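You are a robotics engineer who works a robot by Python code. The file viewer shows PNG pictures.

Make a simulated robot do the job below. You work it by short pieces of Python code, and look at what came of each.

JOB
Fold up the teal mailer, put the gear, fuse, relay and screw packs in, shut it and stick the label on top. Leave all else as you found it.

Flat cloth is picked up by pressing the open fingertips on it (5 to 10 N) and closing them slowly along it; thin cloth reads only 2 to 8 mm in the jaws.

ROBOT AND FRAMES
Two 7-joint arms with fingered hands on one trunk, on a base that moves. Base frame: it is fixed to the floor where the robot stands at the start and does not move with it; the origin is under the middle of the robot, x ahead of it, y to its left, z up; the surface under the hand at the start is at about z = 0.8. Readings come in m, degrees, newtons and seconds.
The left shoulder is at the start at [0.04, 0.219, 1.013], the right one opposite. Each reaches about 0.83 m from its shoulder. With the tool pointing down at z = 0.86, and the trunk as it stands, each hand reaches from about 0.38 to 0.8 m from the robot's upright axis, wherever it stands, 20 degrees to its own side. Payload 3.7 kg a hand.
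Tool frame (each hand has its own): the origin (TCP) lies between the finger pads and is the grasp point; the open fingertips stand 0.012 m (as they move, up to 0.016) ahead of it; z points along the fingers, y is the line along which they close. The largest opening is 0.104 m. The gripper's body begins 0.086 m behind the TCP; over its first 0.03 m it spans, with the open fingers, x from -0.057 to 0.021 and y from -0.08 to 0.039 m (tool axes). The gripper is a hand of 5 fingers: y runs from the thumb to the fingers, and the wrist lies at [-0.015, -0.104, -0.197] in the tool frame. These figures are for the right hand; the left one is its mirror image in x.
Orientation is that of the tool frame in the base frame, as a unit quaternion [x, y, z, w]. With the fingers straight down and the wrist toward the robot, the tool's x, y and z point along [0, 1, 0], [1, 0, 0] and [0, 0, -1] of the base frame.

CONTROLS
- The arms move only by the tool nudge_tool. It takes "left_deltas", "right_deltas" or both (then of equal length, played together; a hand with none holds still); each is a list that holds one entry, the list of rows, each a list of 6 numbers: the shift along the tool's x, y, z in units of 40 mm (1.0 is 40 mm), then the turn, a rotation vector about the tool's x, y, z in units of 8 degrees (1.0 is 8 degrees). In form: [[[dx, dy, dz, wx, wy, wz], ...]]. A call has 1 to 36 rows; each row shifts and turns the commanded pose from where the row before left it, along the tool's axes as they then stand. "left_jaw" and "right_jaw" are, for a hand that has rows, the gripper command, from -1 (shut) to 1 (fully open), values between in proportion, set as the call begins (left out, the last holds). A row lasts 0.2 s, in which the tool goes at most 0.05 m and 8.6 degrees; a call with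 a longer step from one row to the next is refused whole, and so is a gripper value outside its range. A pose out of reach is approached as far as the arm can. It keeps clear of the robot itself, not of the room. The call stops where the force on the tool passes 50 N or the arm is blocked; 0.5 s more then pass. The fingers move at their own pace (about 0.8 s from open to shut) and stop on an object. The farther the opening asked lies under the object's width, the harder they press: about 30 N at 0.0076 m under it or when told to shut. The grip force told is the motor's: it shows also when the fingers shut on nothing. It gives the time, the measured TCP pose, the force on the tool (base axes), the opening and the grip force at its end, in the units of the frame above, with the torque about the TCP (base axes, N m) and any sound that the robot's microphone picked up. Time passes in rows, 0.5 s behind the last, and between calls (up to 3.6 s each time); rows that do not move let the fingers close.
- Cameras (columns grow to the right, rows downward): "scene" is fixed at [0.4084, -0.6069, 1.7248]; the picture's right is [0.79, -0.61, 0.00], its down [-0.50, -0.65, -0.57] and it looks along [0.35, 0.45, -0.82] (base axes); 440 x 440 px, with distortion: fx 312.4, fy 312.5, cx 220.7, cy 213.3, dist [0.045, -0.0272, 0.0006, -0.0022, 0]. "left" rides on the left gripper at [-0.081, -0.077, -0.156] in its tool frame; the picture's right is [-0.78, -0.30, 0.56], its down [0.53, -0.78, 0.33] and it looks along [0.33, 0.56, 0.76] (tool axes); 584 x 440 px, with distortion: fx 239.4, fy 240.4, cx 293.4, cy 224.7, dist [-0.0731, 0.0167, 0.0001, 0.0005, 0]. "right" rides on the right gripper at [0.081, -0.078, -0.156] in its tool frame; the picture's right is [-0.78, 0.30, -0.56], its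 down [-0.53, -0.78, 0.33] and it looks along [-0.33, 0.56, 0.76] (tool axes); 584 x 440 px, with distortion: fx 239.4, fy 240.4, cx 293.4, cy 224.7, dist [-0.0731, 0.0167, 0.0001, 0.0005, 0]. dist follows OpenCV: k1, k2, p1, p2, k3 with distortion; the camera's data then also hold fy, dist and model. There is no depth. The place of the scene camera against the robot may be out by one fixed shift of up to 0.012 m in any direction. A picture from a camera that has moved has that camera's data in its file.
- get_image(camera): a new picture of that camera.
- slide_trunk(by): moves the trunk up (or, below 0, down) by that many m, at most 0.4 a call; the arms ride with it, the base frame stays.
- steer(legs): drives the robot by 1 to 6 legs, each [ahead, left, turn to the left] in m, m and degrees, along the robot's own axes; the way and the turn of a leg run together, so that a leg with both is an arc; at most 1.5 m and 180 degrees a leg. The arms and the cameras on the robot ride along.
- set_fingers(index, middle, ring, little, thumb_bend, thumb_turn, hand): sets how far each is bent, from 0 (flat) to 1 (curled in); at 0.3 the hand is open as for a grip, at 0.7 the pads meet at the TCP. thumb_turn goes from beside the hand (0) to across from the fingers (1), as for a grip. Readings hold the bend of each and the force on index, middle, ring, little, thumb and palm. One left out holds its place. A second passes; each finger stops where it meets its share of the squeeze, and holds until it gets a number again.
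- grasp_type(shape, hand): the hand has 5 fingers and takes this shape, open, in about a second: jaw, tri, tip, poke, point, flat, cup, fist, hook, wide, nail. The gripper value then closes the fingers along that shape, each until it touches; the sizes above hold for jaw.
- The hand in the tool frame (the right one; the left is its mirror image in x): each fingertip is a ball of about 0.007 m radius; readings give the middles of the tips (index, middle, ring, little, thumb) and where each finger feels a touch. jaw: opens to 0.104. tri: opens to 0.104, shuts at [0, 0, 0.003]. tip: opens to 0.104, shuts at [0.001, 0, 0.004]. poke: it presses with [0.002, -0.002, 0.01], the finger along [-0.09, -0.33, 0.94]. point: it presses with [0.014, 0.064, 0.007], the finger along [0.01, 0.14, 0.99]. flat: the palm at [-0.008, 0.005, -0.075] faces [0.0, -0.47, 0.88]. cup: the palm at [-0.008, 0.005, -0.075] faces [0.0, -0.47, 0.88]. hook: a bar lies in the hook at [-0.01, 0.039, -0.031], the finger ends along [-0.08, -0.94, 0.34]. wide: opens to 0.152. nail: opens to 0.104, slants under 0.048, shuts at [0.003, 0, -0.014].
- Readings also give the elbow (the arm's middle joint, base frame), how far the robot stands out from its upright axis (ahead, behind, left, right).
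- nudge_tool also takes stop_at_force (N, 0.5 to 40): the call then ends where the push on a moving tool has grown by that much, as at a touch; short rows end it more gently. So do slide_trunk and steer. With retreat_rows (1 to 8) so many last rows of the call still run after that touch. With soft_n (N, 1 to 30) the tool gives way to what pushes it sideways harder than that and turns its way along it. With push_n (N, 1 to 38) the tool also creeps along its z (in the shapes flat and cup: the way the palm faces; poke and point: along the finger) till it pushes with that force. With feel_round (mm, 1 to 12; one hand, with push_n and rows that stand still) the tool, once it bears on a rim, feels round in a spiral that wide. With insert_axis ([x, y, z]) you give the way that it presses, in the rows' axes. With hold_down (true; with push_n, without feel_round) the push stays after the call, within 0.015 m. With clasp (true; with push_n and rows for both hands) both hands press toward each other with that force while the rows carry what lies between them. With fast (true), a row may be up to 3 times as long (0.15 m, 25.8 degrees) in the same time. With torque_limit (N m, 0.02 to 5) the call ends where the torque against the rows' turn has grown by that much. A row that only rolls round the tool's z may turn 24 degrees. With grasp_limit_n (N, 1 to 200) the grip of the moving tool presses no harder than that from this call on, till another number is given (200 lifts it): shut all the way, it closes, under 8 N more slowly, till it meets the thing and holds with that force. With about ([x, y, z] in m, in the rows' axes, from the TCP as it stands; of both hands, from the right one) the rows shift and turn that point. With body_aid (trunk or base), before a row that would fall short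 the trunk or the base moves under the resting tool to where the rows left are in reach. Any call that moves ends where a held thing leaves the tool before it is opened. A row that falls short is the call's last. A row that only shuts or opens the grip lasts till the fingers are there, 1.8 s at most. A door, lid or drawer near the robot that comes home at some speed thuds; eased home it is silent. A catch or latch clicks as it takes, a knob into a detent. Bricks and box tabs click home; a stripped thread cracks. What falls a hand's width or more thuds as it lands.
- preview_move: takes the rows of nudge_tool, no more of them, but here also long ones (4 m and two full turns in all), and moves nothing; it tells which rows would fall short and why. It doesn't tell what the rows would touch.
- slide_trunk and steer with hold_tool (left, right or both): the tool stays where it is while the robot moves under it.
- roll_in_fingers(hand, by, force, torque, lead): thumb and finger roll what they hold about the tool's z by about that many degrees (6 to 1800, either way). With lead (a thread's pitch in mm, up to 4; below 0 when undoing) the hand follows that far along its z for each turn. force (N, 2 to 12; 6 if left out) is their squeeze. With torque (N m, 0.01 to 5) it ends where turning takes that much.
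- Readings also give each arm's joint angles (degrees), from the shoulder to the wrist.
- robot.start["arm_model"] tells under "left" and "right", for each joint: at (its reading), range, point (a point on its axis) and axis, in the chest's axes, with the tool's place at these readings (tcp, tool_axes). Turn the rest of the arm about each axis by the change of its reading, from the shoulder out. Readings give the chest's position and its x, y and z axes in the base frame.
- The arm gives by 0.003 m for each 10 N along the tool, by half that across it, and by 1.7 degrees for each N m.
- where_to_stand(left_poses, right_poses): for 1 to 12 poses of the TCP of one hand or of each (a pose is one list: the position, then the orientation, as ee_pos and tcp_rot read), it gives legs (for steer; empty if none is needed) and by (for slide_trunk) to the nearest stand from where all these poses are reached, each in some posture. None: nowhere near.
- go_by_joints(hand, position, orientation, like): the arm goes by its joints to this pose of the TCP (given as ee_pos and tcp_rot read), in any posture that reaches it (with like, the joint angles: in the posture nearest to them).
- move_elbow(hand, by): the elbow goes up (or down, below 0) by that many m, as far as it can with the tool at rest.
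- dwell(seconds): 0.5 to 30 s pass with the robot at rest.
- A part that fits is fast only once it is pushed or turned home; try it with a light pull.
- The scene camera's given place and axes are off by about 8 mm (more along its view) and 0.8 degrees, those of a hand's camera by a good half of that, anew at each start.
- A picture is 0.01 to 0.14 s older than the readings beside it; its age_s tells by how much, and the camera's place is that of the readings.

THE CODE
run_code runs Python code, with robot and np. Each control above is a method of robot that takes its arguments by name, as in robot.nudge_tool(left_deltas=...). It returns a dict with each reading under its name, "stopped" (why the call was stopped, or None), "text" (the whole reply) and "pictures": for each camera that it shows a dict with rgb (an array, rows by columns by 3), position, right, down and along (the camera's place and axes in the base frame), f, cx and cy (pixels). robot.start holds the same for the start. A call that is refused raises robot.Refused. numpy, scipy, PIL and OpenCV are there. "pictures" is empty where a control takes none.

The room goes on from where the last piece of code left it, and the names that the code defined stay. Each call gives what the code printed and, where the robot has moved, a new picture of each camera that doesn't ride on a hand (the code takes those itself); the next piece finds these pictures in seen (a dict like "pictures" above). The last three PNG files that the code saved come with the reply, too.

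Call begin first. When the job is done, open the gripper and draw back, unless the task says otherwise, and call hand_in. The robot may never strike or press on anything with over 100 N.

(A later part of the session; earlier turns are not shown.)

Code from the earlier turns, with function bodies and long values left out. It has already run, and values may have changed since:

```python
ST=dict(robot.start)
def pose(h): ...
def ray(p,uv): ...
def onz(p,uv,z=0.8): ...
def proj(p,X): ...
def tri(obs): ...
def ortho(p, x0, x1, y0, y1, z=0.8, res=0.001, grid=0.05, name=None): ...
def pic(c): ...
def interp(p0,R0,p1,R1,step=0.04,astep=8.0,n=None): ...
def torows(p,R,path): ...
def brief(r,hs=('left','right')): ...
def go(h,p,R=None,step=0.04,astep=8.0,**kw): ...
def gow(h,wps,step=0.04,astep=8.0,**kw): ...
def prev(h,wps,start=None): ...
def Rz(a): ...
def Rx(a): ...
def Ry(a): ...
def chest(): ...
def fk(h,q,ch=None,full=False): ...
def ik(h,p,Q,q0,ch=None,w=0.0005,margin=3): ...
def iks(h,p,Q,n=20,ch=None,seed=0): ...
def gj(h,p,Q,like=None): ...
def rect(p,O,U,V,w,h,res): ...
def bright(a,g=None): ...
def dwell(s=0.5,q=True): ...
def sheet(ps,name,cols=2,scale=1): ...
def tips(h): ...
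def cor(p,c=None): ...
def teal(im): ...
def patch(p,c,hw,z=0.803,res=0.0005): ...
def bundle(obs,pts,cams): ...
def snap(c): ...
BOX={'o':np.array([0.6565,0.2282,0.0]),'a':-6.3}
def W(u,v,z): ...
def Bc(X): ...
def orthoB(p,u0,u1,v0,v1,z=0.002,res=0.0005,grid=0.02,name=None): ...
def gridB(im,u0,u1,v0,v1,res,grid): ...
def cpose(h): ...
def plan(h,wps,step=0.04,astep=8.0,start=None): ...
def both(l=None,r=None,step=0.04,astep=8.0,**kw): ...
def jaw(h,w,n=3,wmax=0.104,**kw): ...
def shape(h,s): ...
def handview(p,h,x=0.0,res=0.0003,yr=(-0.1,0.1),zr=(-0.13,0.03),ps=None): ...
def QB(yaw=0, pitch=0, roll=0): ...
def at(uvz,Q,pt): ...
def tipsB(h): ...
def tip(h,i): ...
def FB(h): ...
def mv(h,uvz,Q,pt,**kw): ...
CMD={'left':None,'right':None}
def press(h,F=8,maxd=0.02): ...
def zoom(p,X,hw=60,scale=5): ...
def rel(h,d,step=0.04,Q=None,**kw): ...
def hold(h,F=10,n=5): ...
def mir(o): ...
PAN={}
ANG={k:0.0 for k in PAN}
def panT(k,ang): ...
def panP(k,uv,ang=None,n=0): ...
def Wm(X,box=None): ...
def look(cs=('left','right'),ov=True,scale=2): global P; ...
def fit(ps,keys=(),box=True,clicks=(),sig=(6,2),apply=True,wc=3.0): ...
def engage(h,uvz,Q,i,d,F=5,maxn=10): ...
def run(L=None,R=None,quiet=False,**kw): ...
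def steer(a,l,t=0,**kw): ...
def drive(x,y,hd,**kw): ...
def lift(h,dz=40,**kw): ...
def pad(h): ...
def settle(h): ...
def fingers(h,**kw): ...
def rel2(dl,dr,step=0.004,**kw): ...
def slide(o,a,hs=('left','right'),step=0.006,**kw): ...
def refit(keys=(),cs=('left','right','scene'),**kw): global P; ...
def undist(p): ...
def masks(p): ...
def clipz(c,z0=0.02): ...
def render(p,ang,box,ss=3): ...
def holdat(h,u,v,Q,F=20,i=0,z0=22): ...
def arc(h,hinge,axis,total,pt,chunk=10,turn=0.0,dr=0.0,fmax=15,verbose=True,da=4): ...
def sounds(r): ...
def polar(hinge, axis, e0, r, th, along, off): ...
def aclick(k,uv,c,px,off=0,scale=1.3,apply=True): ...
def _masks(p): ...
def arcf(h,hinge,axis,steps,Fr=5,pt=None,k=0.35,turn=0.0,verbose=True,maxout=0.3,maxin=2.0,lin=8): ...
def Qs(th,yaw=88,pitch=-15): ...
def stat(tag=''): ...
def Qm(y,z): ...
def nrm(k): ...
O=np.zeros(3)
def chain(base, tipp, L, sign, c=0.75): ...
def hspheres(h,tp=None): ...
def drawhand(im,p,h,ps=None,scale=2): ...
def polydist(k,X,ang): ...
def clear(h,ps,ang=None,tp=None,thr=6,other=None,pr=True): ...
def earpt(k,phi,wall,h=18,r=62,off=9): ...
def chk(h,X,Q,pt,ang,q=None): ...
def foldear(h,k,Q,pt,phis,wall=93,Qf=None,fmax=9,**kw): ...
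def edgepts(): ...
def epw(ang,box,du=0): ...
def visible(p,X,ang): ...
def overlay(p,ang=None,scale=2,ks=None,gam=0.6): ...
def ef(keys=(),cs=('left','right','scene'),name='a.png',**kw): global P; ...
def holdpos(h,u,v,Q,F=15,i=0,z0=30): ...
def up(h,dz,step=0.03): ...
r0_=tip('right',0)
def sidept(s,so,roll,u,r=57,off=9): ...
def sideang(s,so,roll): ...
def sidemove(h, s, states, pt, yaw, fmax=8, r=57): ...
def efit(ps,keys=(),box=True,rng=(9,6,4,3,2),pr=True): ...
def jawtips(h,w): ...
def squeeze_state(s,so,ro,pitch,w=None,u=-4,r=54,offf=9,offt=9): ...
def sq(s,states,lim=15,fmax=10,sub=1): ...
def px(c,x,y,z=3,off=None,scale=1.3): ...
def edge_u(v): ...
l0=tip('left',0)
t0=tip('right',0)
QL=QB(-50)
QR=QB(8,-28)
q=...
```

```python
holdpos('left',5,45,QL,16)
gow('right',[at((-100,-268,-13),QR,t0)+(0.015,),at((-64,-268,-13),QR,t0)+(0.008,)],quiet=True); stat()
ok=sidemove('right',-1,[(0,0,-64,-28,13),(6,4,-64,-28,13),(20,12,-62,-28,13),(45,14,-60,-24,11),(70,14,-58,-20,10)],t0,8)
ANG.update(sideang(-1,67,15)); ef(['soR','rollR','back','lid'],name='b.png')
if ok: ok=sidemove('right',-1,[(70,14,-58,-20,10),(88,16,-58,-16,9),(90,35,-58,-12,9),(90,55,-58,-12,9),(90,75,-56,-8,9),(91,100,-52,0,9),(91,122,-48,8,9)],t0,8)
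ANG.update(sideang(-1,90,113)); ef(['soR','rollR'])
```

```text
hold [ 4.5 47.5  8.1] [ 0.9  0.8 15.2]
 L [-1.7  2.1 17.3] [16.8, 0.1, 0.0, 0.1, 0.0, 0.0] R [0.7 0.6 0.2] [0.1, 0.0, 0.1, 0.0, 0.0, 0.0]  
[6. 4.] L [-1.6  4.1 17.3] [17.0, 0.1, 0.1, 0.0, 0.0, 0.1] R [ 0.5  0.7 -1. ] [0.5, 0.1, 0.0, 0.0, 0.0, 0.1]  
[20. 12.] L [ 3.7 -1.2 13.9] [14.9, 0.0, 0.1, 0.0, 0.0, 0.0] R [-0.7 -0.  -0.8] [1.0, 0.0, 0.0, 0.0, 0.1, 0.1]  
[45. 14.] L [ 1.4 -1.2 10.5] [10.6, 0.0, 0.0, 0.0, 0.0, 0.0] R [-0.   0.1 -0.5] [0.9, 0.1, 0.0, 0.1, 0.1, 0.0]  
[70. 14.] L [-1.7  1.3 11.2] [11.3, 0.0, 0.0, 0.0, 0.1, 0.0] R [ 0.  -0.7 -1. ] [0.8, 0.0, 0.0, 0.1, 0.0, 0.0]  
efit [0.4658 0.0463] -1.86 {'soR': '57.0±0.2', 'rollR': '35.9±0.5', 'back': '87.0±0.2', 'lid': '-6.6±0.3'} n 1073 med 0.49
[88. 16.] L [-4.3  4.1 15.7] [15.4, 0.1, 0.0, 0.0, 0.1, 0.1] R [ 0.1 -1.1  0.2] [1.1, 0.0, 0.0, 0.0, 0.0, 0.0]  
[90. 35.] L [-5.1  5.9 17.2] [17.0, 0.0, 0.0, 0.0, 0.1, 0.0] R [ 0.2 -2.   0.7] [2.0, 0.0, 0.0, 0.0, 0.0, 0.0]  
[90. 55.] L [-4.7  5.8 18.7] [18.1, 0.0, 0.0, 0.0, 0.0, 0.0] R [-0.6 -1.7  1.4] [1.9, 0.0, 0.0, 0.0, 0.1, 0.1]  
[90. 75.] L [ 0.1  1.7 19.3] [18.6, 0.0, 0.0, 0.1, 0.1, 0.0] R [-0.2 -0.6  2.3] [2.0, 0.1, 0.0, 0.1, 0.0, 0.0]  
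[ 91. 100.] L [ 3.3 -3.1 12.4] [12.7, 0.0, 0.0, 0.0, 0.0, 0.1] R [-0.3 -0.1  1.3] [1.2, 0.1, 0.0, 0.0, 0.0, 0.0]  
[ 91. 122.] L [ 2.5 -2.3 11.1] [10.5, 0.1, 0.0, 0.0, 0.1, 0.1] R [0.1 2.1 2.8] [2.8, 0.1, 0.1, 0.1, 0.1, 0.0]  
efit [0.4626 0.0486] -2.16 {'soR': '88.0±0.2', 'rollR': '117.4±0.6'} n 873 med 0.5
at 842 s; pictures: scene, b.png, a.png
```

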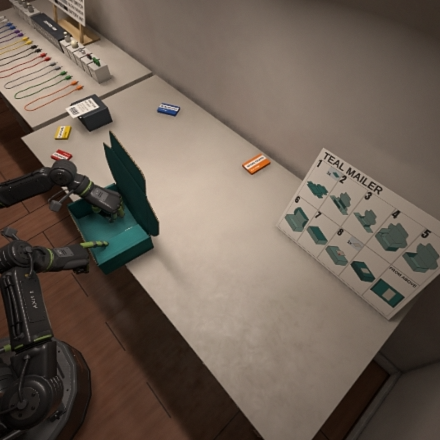

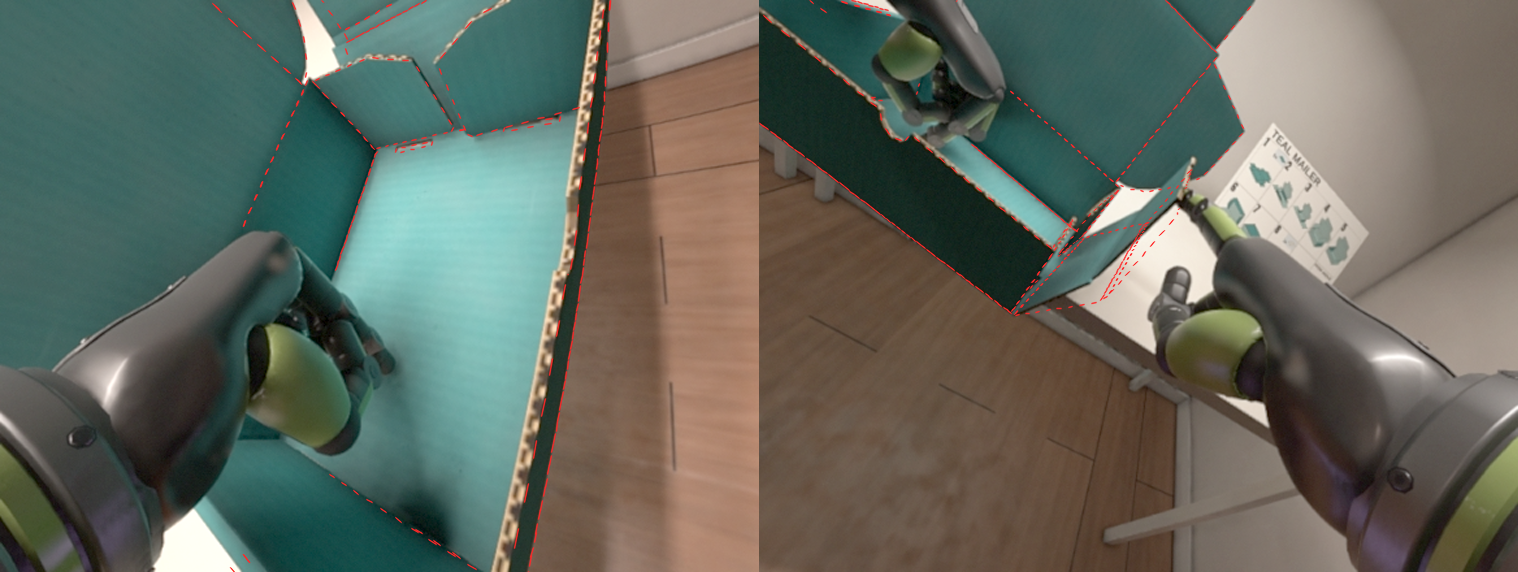

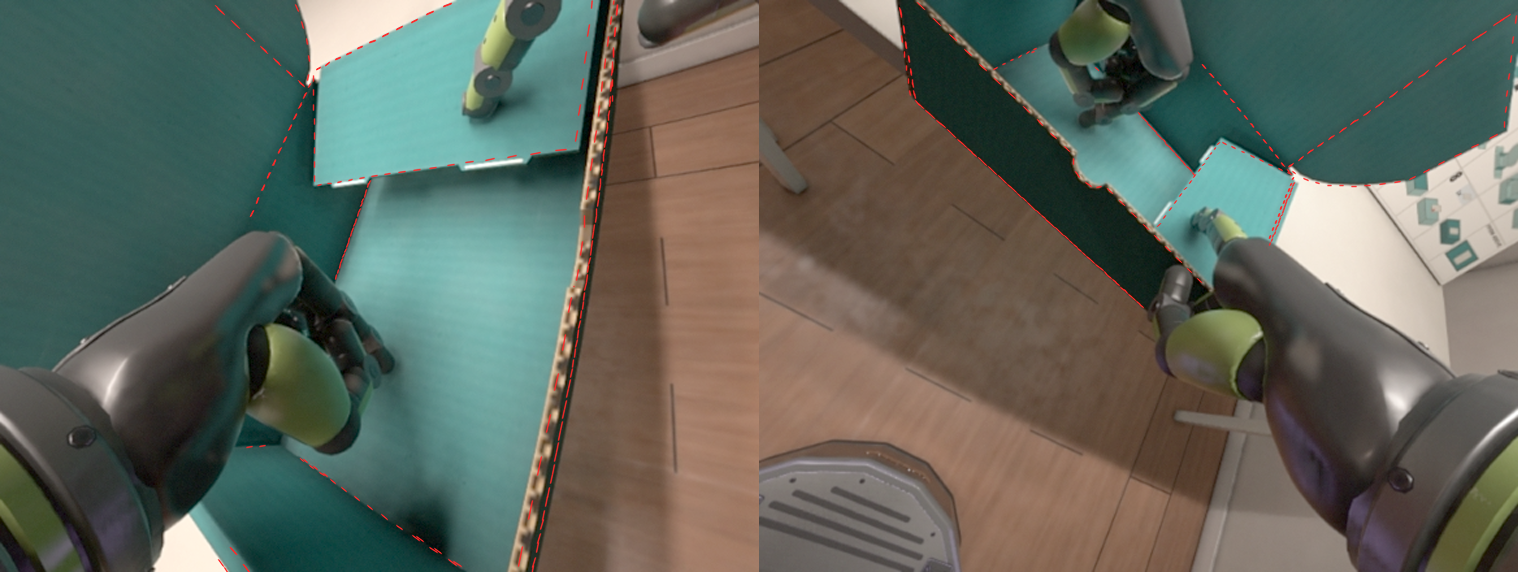

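```python
import inspect
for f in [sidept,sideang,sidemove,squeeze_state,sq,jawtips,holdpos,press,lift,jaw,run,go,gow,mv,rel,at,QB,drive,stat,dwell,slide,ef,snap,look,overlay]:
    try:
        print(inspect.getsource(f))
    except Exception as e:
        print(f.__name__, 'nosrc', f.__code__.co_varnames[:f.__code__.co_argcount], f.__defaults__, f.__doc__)
print(ANG,BOX)
```

```text
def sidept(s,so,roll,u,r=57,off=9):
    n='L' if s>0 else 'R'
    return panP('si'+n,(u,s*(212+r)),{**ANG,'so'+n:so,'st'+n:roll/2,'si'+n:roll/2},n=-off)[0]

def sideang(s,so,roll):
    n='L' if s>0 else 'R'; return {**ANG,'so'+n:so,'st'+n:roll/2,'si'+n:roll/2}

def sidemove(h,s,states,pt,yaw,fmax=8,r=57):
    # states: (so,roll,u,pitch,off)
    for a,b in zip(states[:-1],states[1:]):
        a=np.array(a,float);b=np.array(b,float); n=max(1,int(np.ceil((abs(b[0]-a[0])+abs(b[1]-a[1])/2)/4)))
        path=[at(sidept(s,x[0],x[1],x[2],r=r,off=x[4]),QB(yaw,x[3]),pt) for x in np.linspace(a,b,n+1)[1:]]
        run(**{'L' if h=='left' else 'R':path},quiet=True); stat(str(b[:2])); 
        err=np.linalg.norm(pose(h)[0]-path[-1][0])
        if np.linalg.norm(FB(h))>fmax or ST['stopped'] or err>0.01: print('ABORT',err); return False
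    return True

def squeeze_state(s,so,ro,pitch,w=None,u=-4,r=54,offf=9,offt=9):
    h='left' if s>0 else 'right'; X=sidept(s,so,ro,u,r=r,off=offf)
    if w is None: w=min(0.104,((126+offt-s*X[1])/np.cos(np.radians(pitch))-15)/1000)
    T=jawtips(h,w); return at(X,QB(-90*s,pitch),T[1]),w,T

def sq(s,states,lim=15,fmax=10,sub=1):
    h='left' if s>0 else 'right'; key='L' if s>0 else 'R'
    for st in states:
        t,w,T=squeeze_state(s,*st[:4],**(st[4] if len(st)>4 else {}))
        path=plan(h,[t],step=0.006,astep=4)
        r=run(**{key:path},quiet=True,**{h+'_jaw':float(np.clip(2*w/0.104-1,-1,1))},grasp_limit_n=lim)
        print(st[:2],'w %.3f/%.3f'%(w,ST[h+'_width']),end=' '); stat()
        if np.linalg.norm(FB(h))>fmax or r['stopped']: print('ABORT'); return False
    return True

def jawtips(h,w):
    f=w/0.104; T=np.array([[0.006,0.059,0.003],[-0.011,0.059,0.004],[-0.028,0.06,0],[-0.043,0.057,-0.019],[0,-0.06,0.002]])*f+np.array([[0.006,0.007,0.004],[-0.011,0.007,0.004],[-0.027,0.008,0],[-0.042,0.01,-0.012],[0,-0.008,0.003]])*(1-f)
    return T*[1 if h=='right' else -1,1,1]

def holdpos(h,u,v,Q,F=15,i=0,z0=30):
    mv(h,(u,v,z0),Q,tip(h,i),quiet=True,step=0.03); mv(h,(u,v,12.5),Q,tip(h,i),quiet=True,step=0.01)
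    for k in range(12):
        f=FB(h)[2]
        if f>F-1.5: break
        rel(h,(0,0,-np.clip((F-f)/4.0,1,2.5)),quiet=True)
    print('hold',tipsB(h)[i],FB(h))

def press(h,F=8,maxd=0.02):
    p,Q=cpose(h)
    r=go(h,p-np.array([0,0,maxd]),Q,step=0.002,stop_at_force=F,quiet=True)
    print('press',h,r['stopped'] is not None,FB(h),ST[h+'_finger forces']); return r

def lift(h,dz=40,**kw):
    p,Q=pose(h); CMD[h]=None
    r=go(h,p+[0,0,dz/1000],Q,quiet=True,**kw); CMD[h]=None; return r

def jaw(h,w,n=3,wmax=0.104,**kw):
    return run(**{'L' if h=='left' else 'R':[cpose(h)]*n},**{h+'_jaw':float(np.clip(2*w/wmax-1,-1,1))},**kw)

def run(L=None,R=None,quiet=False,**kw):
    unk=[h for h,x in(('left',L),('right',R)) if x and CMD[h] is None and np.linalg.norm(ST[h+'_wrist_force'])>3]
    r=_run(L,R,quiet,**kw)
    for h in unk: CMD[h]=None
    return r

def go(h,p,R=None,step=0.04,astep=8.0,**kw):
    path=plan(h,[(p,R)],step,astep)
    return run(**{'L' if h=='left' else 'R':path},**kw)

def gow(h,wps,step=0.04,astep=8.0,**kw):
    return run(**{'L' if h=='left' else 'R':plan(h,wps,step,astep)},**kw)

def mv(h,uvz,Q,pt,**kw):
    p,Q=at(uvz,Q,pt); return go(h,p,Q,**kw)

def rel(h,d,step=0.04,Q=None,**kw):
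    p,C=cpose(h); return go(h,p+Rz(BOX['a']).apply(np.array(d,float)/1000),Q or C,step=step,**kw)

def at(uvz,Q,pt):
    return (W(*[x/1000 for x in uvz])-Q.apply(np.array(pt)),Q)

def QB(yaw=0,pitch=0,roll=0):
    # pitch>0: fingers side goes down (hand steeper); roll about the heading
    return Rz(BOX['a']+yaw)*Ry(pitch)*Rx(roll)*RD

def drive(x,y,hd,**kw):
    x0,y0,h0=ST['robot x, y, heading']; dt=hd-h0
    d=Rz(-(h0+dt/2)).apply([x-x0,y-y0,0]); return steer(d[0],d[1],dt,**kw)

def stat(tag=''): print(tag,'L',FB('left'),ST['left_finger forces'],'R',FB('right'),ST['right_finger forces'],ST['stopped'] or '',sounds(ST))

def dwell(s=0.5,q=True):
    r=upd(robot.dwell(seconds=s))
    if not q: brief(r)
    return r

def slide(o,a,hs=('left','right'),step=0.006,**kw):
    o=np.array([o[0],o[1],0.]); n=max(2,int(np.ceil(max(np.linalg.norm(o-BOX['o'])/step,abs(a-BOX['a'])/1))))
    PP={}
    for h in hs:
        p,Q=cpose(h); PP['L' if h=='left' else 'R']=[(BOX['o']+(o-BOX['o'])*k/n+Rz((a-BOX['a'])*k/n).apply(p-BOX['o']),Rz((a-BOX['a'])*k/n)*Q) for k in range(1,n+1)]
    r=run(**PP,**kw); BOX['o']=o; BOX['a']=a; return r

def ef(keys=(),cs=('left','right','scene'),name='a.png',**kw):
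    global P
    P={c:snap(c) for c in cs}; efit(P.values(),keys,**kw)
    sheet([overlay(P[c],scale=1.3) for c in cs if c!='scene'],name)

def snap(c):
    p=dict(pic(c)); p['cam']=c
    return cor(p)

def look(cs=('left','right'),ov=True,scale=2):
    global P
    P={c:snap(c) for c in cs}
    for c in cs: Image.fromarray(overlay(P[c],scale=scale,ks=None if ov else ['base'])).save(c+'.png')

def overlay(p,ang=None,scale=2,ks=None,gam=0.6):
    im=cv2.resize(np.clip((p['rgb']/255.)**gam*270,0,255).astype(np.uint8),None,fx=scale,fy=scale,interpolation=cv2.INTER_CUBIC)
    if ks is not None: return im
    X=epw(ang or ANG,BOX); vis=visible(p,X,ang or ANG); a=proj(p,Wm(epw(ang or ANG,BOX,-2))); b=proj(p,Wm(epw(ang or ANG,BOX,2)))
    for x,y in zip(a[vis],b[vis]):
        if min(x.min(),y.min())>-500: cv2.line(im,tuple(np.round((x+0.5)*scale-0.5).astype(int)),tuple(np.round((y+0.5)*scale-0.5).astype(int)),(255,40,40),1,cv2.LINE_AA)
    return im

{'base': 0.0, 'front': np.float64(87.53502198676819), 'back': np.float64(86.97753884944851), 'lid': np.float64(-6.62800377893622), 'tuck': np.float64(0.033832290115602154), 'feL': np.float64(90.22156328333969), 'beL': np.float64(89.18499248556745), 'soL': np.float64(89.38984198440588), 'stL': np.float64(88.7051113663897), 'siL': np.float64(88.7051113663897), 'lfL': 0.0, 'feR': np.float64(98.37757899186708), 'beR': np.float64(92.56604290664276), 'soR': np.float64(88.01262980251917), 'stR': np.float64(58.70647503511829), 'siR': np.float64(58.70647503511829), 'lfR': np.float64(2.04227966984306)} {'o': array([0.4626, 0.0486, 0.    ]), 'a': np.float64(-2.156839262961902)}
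at 842 s; pictures: none, as the robot has not moved
```

```python
dwell(3); stat()
print(tipsB('right')[0],tipsB('left')[0])
ef(['soR','rollR','lid'],rng=4)
print(BOX)
```

```text
L [ 0.2 -0.2 11.3] [11.7, 0.0, 0.0, 0.1, 0.0, 0.0] R [0.7 0.8 0.2] [0.8, 0.0, 0.1, 0.0, 0.0, 0.1]  
[-35.7 -58.6  72.3] [ 8.2 40.4 10. ]
Traceback (most recent call last):
  File "code109", line 3, in <module>
    ef(['soR','rollR','lid'],rng=4)
    ~~^^^^^^^^^^^^^^^^^^^^^^^^^^^^^
  File "code85", line 74, in ef
    P={c:snap(c) for c in cs}; efit(P.values(),keys,**kw)
                               ~~~~^^^^^^^^^^^^^^^^^^^^^^
  File "code91", line 14, in efit
    for rg in rng:
              ^^^
TypeError: 'int' object is not iterable
at 846 s; pictures: scene
```

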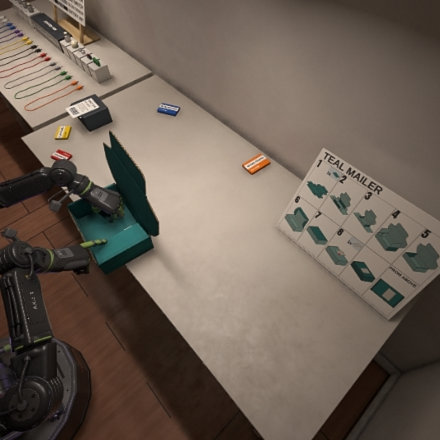

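```python
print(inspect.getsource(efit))
ef(['soR','rollR','lid'])
print(BOX)
```

```text
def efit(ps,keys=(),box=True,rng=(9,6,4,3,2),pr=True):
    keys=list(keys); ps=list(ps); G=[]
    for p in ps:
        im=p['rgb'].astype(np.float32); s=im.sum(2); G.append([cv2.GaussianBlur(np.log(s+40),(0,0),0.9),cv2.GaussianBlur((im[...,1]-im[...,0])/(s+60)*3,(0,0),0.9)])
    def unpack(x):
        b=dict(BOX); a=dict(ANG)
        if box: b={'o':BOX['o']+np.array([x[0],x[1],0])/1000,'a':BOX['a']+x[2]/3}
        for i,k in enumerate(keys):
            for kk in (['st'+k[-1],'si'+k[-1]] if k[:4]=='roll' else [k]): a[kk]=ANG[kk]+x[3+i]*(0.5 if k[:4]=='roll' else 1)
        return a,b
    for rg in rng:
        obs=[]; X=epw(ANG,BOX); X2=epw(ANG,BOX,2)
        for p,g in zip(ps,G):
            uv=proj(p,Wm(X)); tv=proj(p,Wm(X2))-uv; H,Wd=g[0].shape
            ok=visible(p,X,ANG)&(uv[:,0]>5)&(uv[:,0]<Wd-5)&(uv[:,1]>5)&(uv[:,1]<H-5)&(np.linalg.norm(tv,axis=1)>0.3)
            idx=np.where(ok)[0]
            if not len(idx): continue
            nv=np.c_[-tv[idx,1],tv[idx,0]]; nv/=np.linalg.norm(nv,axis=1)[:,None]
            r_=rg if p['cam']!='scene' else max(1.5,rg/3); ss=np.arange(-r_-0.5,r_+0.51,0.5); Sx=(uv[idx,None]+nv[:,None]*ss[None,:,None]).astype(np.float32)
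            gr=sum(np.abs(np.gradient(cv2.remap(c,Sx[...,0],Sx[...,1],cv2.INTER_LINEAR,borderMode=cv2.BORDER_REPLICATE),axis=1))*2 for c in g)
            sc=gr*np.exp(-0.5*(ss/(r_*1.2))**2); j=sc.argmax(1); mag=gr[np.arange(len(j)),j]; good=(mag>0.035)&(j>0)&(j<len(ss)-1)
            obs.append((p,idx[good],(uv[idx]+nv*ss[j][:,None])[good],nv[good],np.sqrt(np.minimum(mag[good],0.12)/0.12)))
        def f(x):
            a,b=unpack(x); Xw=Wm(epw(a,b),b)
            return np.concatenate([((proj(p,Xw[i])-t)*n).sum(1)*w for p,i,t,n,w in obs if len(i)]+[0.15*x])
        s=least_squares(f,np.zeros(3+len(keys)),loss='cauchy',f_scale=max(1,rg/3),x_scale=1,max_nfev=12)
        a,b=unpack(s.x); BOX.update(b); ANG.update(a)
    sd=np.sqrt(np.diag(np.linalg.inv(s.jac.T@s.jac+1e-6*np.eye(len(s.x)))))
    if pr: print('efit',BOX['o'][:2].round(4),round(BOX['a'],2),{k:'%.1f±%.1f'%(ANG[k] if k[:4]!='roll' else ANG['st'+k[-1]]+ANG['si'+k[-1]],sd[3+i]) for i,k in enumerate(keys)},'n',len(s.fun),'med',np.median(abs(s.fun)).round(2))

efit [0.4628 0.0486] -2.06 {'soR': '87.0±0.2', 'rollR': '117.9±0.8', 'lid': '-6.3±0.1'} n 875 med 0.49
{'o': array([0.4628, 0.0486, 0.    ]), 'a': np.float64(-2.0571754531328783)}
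at 846 s; pictures: a.png
```

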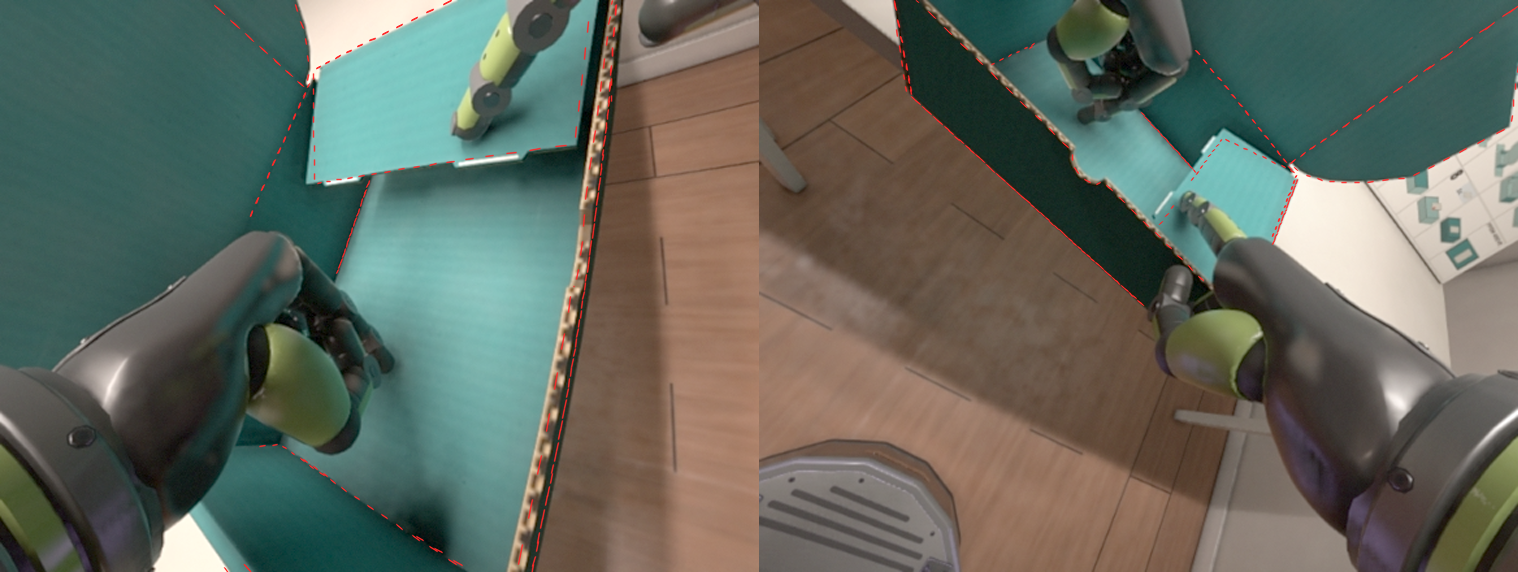

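```python
print(tipsB('right')[0], sidept(-1,88,118,-36), sidept(-1,91,122,-48))
ok=sidemove('right',-1,[(88,118,-36,8,9),(87,50,-48,-8,9),(60,20,-54,-18,12)],t0,8)
print(ok,tipsB('right')[0])
ef(['soR','rollR'],rng=(20,12,8,5,3))
```

```text
[-36.1 -58.6  72.3] [-36.     -67.7098  67.3663] [-48.     -65.7347  60.2779]
[87. 50.] L [-1.3 -0.5 12.7] [12.0, 0.0, 0.0, 0.1, 0.1, 0.0] R [-0.2 -0.6  0.1] [0.0, 0.0, 0.0, 0.0, 0.0, 0.1]  
[60. 20.] L [-0.3 -1.  11.7] [11.9, 0.0, 0.0, 0.1, 0.1, 0.0] R [ 0.2  0.3 -0.1] [0.0, 0.0, 0.0, 0.0, 0.1, 0.1]  
True [ -54.5 -191.   132.5]
efit [0.4612 0.0483] -2.08 {'soR': '86.8±0.3', 'rollR': '103.3±0.5'} n 864 med 0.51
at 852 s; pictures: scene, a.png
```

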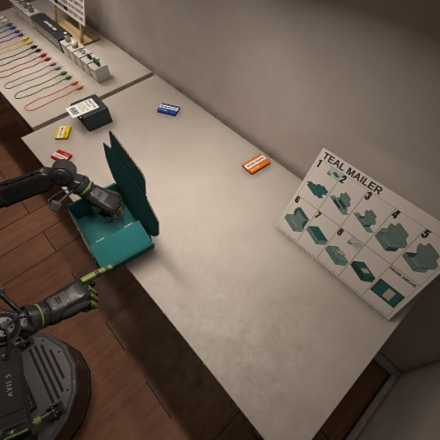

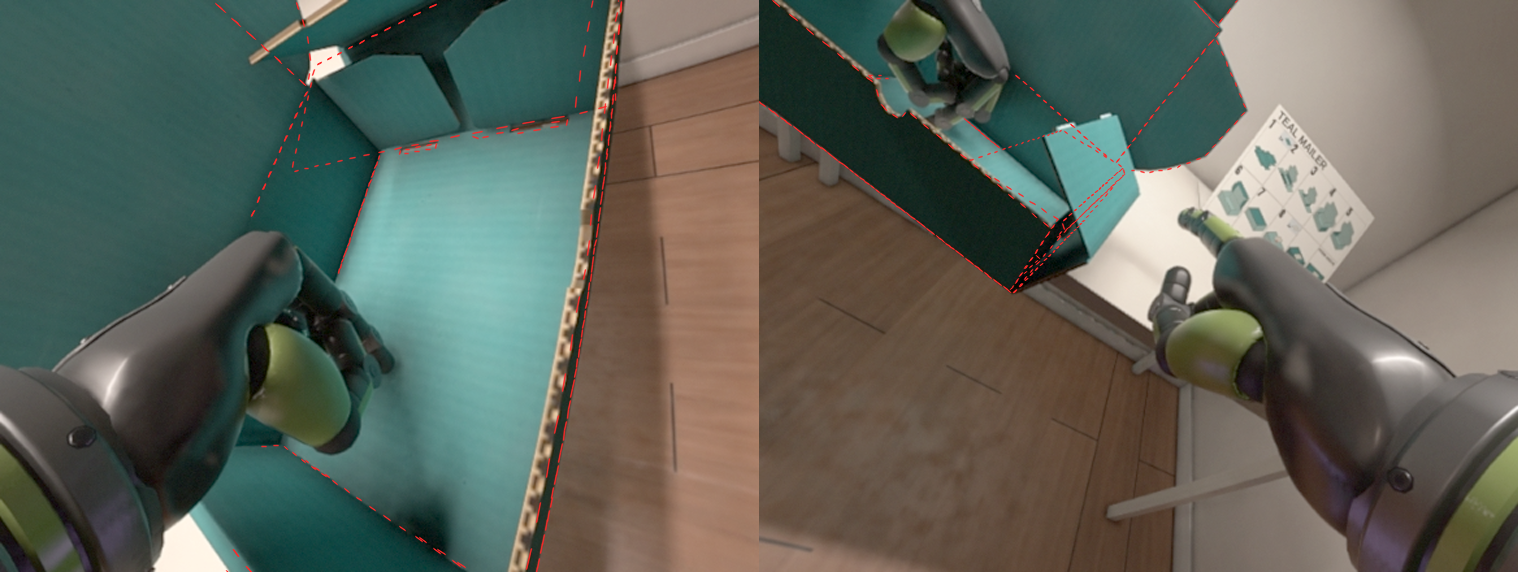

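```python
ANG['soR']=64; ANG['stR']=ANG['siR']=42
ef(['soR','rollR','feR','beR'],rng=(14,9,6,4,3,2))
print(edge_u(-126),edge_u(0),edge_u(126))
```

```text
efit [0.461  0.0484] -2.32 {'soR': '66.4±0.2', 'rollR': '83.9±0.2', 'feR': '93.1±0.5', 'beR': '89.3±0.4'} n 1094 med 0.5
-20.14575711499108 -35.87300216025872 -51.60024720552636
at 852 s; pictures: a.png
```

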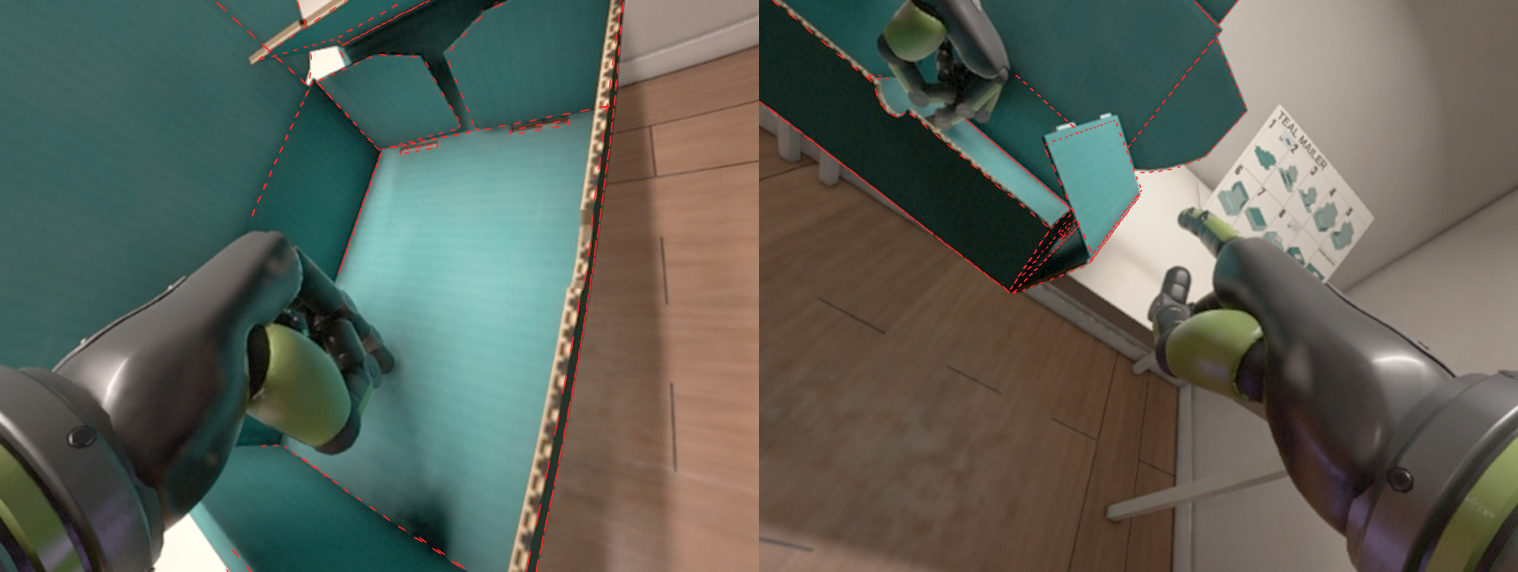

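```python
for k in ['lid','tuck','lfL','back','front']: print(k,PAN[k])
print(pose('left')[0],pose('right')[0],ST['robot x, y, heading'])
print({k:v for k,v in ST.items() if k not in('text','pictures')})
```

```text
lid ('back', (160, 0), (0, -1, 0), [(160, 115), (319, 115), (319, -115), (160, -115)])
tuck ('lid', (319, 0), (0, -1, 0), [(319, 110), (368, 110), (384, 103), (391, 86), (391, -86), (384, -103), (368, -110), (319, -110)])
lfL ('lid', (0, 115), (1, 0, 0), [(161, 115), (165, 130), (177, 148), (200, 167), (229, 183), (289, 183), (312, 115)])
back ('base', (82, 0), (0, -1, 0), [(82, 123), (160, 123), (160, -123), (82, -123)])
front ('base', (-82, 0), (0, 1, 0), [(-82, 123), (-160, 123), (-160, 11), (-152, 8), (-149, 0), (-152, -8), (-160, -11), (-160, -123), (-82, -123)])
[0.4816 0.0839 0.8094] [ 0.3192 -0.1608  0.8804] [-0.1871, 0.0017, 2.1]
{'stopped': None, 'time_s': 852.0, 'left_ee_pos': [0.4816, 0.0839, 0.8094], 'left_tcp_rot': [0.942, 0.334, -0.001, 0.004], 'left_wrist_force': [-0.3, -1.0, 11.7], 'left_moment': [0.04, 0.12, -0.03], 'left_width': 0.0, 'left_finger_force': 0.0, 'left_shape': 'poke', 'left_bend': [0.75, 0.93, 0.95, 0.96, 1.0, 1.0], 'left_finger forces': [11.9, 0.0, 0.0, 0.1, 0.1, 0.0], 'left_fingertips': [[-0.0041, -0.0089, -0.0021], [0.0089, -0.0041, -0.0469], [0.0247, -0.0068, -0.0548], [0.0372, -0.0103, -0.0611], [-0.0059, -0.0033, -0.0405]], 'left_joint angles': [77.4, 9.5, -52.2, 41.7, 72.9, -69.8, -30.4], 'left_elbow': [0.1531, 0.2687, 0.9556], 'right_ee_pos': [0.3192, -0.1608, 0.8804], 'right_tcp_rot': [0.661, 0.734, 0.116, 0.103], 'right_wrist_force': [0.2, 0.3, -0.1], 'right_moment': [0.03, 0.03, 0.0], 'right_width': 0.0454, 'right_finger_force': 0.1, 'right_shape': 'fingers', 'right_bend': [0.0, 1.0, 1.0, 0.99, 1.0, 0.93], 'right_finger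 forces': [0.0, 0.0, 0.0, 0.0, 0.1, 0.1], 'right_fingertips': [[0.0119, 0.0962, -0.0248], [-0.0098, -0.0074, -0.0567], [-0.0244, -0.0091, -0.0631], [-0.0372, -0.0091, -0.066], [0.0112, 0.0363, -0.0346]], 'right_joint angles': [75.3, 55.0, -67.3, 128.0, 39.9, -80.0, 65.7], 'right_elbow': [0.063, -0.4598, 0.9695], 'trunk travel left (down, up)': [-0.244, 0.227], 'robot x, y, heading': [-0.1871, 0.0017, 2.1], 'stands out': [0.736, 0.42, 0.332, 0.54], 'chest position': [-0.1874, 0.0009, 1.0117], 'chest axes': [[0.9994, 0.035, -0.0008], [-0.035, 0.9994, 0.0011], [0.0008, -0.0011, 1.0]], 'arm_model': {'left': {'at': [52.18, 66.19, -10.0, 123.81, 73.79, -107.71, 36.55], 'range': [[-66.0, 170.0], [-23.0, 147.0], [-147.0, 147.0], [2.0, 144.0], [-164.0, 164.0], [-115.0, 115.0], [-172.0, 172.0]], 'point': [[0.0385, 0.1491, 0.0009], [0.0385, 0.2176, 0.001], [0.0689, 0.3047, -0.0224], [0.1544, 0.5065, -0.0633], [0.2078, 0.4677, 0.0061], [0.2929, 0.3545, 0.146], [0.3261, 0.3546, 0.1022]], 'axis': [[0.0, -1.0, -0.0015], [0.612, -0.0012, 0.7909], [-0.3193, -0.9152, 0.2457], [0.6064, -0.3966, -0.6892], [-0.4275, 0.5683, -0.7031], [-0.4746, -0.803, -0.3605], [-0.603, -0.0018, 0.7978]], 'slides': [False, False, False, False, False, False, False], 'tcp': [0.3977, 0.3399, -0.0511], 'tool_axes': [[-0.0006, 1.0, 0.0018], [1.0, 0.0006, 0.0015], [0.0015, 0.0018, -1.0]]}, 'right': {'at': [102.01, 17.01, -71.91, 80.97, -115.27, 95.63, -121.12], 'range': [[-66.0, 170.0], [-23.0, 147.0], [-147.0, 147.0], [2.0, 144.0], [-164.0, 164.0], [-115.0, 115.0], [-172.0, 172.0]], 'point': [[0.0385, -0.1521, 0.0004], [0.0385, -0.2207, 0.0003], [0.1275, -0.2485, 0.0193], [0.3392, -0.2954, 0.071], [0.3899, -0.2242, 0.1104], [0.4598, -0.0548, 0.1881], [0.493, -0.0547, 0.1442]], 'axis': [[0.0, -1.0, -0.0015], [0.2096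, 0.0015, -0.9778], [0.935, -0.2928, 0.2], [-0.288, -0.2984, 0.91], [0.3509, 0.8512, 0.3902], [-0.6828, 0.5178, -0.5155], [0.6033, 0.0016, -0.7975]], 'slides': [False, False, False, False, False, False, False], 'tcp': [0.5646, -0.0394, -0.009], 'tool_axes': [[0.0, 1.0, 0.002], [1.0, 0.0, 0.0019], [0.0019, 0.002, -1.0]]}}, "right joints allow a turn about the tool's z of": [100.0, -230.0], 'right hand out of reach, approached as far as the arm can': 'row 9 (row 9: the arm is stretched; short by 0.004 m and 2.0 degrees)', "left joints allow a turn about the tool's z of": [10.0, -110.0], 'left_mean force': [-0.1, -1.12, 11.37], 'right_mean force': [0.12, 0.77, 1.63], 'right_touch': [[0.0193, 0.1054, -0.0315], None, None, None, None], 'stopped in row 22 (right hand)': "the force on the tool changed by as much as was asked; the commanded pose now lies on the row's line, as far along as the tool got", 'left_touch': [[-0.0067, -0.0079, 0.0065], None, None, None, None], 'stopped in row 22 (left hand)': "the force on the tool changed by as much as was asked; the commanded pose now lies on the row's line, as far along as the tool got", 'stopped in row 7 (left hand)': "the force on the tool changed by as much as was asked; the commanded pose now lies on the row's line, as far along as the tool got", 'stopped in row 5 (right hand)': "the force on the tool changed by as much as was asked; the commanded pose now lies on the row's line, as far along as the tool got", 'left_still pressing with': 16, 'right_still pressing with': 4, 'stopped in row 7 (right hand)': "the force on the tool changed by as much as was asked; the commanded pose now lies on the row's line, as far along as the tool got", 'stopped in row 5 (left hand)': "the force on the tool changed by as much as was asked; the commanded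 pose now lies on the row's line, as far along as the tool got", 'left hand out of reach, approached as far as the arm can': 'row 4 (row 4: joint 4 at its end (1 is at the shoulder); short by 0.026 m and 6.0 degrees)', 'stopped in row 8 (left hand)': "the force on the tool changed by as much as was asked; the commanded pose now lies on the row's line, as far along as the tool got", 'stopped in row 4 (left hand)': "the force on the tool changed by as much as was asked; the commanded pose now lies on the row's line, as far along as the tool got", 'stopped in row 6 (right hand)': "the force on the tool changed by as much as was asked; the commanded pose now lies on the row's line, as far along as the tool got", 'heard': 'click, click'}
at 852 s; pictures: none, as the robot has not moved
```

```python
rel('left',(0,0,15),step=0.005,quiet=True); rel('left',(0,0,125),quiet=True); stat()
mv('left',(-120,110,150),QB(-25),tip('left',0),quiet=True); stat()
shape('left','point'); fingers('left',index=0,thumb_bend=1,thumb_turn=1)
tl=tip('left',0).copy(); print(tl,t0)
for h,s,pt in(('left',1,tl),('right',-1,t0)):
    for X in [(-110,s*95,130),(-110,s*95,35),(5,s*95,35)]:
        p,Q=at(X,QB(-s*20,8),pt); q,e=ik(h,p,Q,ST[h+'_joint angles']); print(h,X,q.round(),round(e,4))
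ef([],rng=(6,4,2))
```

```text
L [ 1.  -0.9  0. ] [0.0, 0.0, 0.1, 0.0, 0.0, 0.0] R [ 0.8 -0.3  0.4] [0.0, 0.0, 0.1, 0.1, 0.0, 0.0]  
 L [-0.5  0.2 -0.7] [0.0, 0.0, 0.0, 0.1, 0.0, 0.0] R [-0.6 -0.2 -0.1] [0.0, 0.1, 0.0, 0.1, 0.0, 0.0]  
[-0.0127  0.0961 -0.0258] [ 0.0119  0.0956 -0.0235]
left (-110, 95, 130) [  76.   45.  -48.  111.   74. -100.   32.] 0.0
left (-110, 95, 35) [ 64.  49. -52. 115.  65. -88.  32.] 0.0
left (5, 95, 35) [ 71.  35. -55.  86.  63. -84.  17.] 0.0
right (-110, -95, 130) [ 88.  36. -63. 114.  73. -99.  57.] 0.0
right (-110, -95, 35) [ 78.  39. -70. 119.  62. -91.  58.] 0.0
right (5, -95, 35) [ 79.  31. -68.  91.  61. -83.  40.] 0.0
efit [0.462  0.0483] -2.54 {} n 1432 med 0.49
at 861 s; pictures: scene, a.png
```

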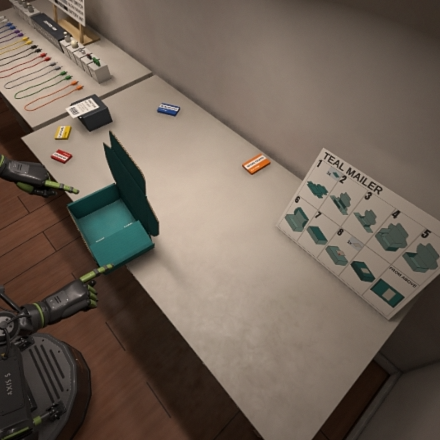

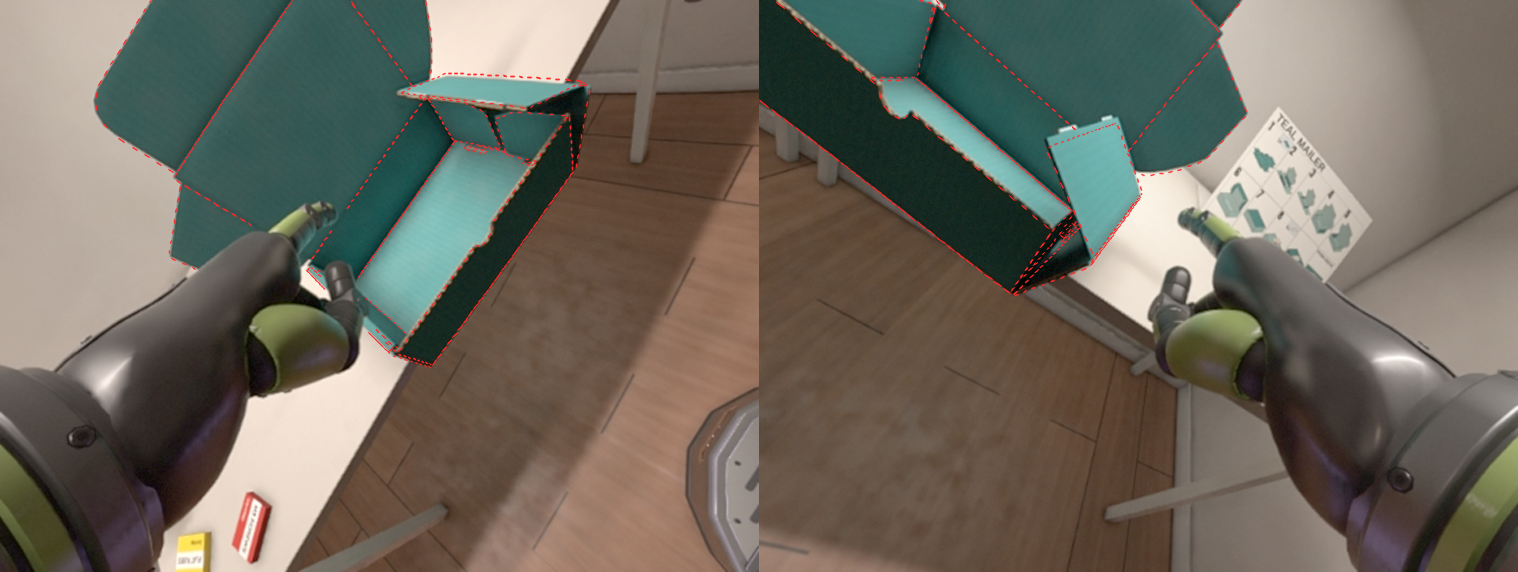

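```python
both(at((-115,95,150),QB(-20,8),tl),at((-120,-185,135),QB(20,0),t0),quiet=True); stat()
both(at((-115,95,100),QB(-20,8),tl),at((-115,-95,100),QB(20,8),t0),quiet=True); stat()
both(at((-105,95,32),QB(-20,8),tl),at((-105,-95,32),QB(20,8),t0),quiet=True,step=0.03); stat()
both(at((-91,95,32),QB(-20,8),tl),at((-91,-95,32),QB(20,8),t0),quiet=True,step=0.005); stat()
print(tipsB('left')[0],tipsB('right')[0])
r=slide((0.55,0.0483),0.0,step=0.007,quiet=True); stat()
rel2((-12,0,0),(-12,0,0)) if False else both((cpose('left')[0]+[-0.015,0,0],None),(cpose('right')[0]+[-0.015,0,0],None),quiet=True)
ef([],rng=(9,6,4,2))
```

```text
L [ 0.6  0.  -0.6] [0.1, 0.0, 0.1, 0.0, 0.0, 0.1] R [-0.7 -0.2 -0.1] [0.0, 0.0, 0.0, 0.0, 0.1, 0.0]  
 L [-0.4  0.5  0.7] [0.1, 0.0, 0.0, 0.0, 0.0, 0.0] R [-0.1  0.2  0.2] [0.0, 0.0, 0.0, 0.1, 0.0, 0.0]  
 L [1.2 0.1 0.4] [0.0, 0.0, 0.0, 0.1, 0.0, 0.0] R [ 1.5 -0.2  0.7] [0.0, 0.0, 0.0, 0.0, 0.0, 0.0]  
 L [0.1 0.7 0.1] [0.4, 0.1, 0.1, 0.0, 0.1, 0.0] R [ 0.  -0.4  0.7] [0.0, 0.1, 0.0, 0.0, 0.1, 0.1]  
[-90.1  95.6  31.4] [-90.5 -95.5  33.4]
 L [-0.1 -0.3  0.2] [0.0, 0.1, 0.1, 0.0, 0.0, 0.0] R [-0.2 -0.3  0.8] [0.1, 0.0, 0.0, 0.1, 0.1, 0.0]  
efit [0.5547 0.0462] 0.2 {} n 1059 med 0.5
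at 871 s; pictures: scene, a.png
```

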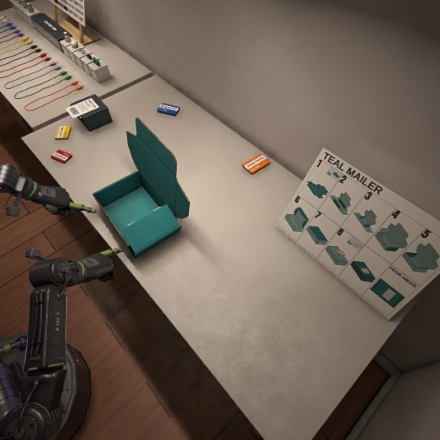

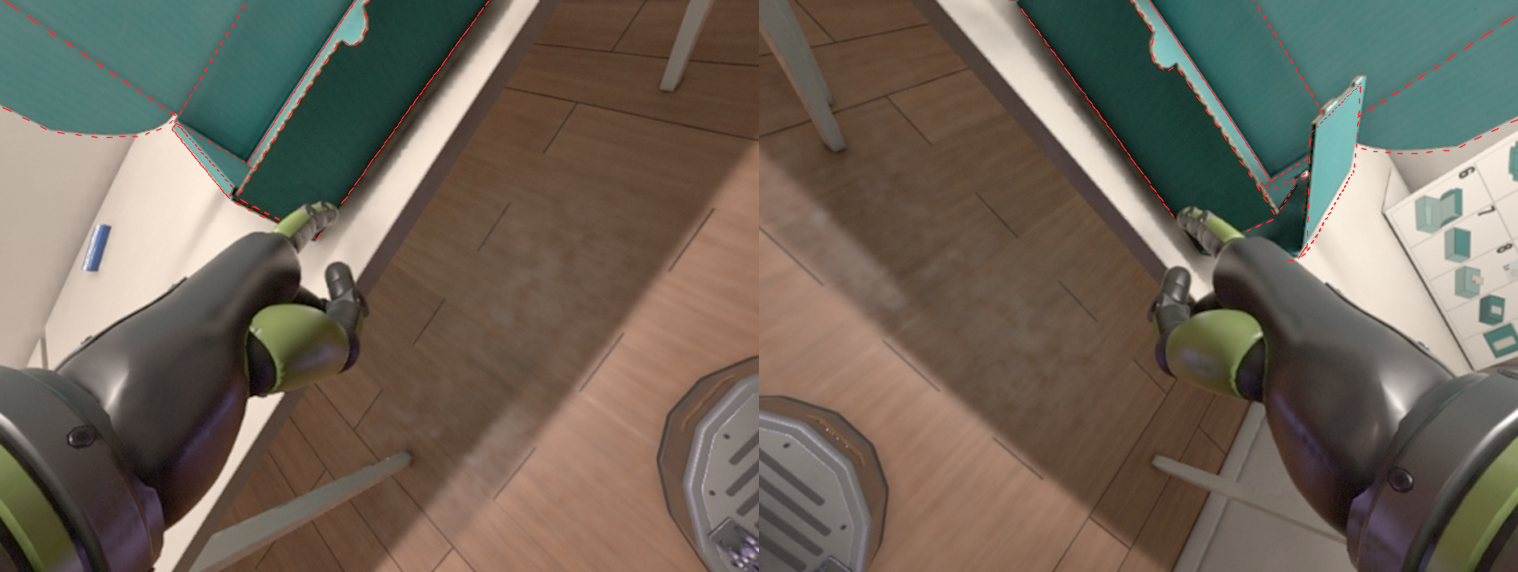

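```python
both((np.array([0.27,0.19,0.97]),QB(-25)),(np.array([0.27,-0.17,0.97]),QB(25)),quiet=True); stat()
shape('left','poke'); shape('right','jaw')
drive(0.0,0.06,0.0); print(ST['robot x, y, heading'],pose('left')[0],pose('right')[0])
CMD['left']=CMD['right']=None
ef(['soR','rollR'],rng=(14,9,6,4,2))
q0=ST['right_joint angles']
for st in [(66,85,-15,0.104),(89,97,-20,0.104),(90,115,-19,None),(90,147,-6,None),(90,164,2,None)]:
    t,w,T=squeeze_state(-1,*st); q0,e=ik('right',t[0],t[1],q0); print(st,q0.round(),round(e,4),round(w,3))
t=at((10,50,10),QB(-50),l0); print(ik('left',t[0],t[1],ST['left_joint angles']))
```

```text
L [-0.6  0.7 -0.4] [0.0, 0.0, 0.0, 0.0, 0.0, 0.0] R [ 0.1 -0.1  0.4] [0.0, 0.0, 0.0, 0.1, 0.0, 0.0]  
base [-0.0045, 0.0587, -0.2] None
[-0.0045, 0.0587, -0.2] [0.4593 0.2286 0.9707] [ 0.4435 -0.1305  0.9701]
efit [0.5544 0.0466] 0.04 {'soR': '66.1±0.2', 'rollR': '85.4±0.3'} n 1580 med 0.48
(66, 85, -15, 0.104) [ 73.  35. -41.  65. 107. -95. -59.] 0.0 0.104
(89, 97, -20, 0.104) [ 67.  32. -40.  69. 108. -88. -59.] 0.0 0.104
(90, 115, -19, None) [ 66.  30. -42.  70. 106. -85. -58.] 0.0 0.057
(90, 147, -6, None) [ 70.  29. -48.  71.  98. -89. -54.] 0.0 0.038
(90, 164, 2, None) [ 73.  28. -52.  71.  93. -91. -51.] 0.0 0.024
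(array([ 68.8857,  23.851 , -56.0605,  83.9489,  66.6285, -74.2344,   0.0897]), np.float64(1.7412982312536336e-06))
at 879 s; pictures: scene, a.png
```

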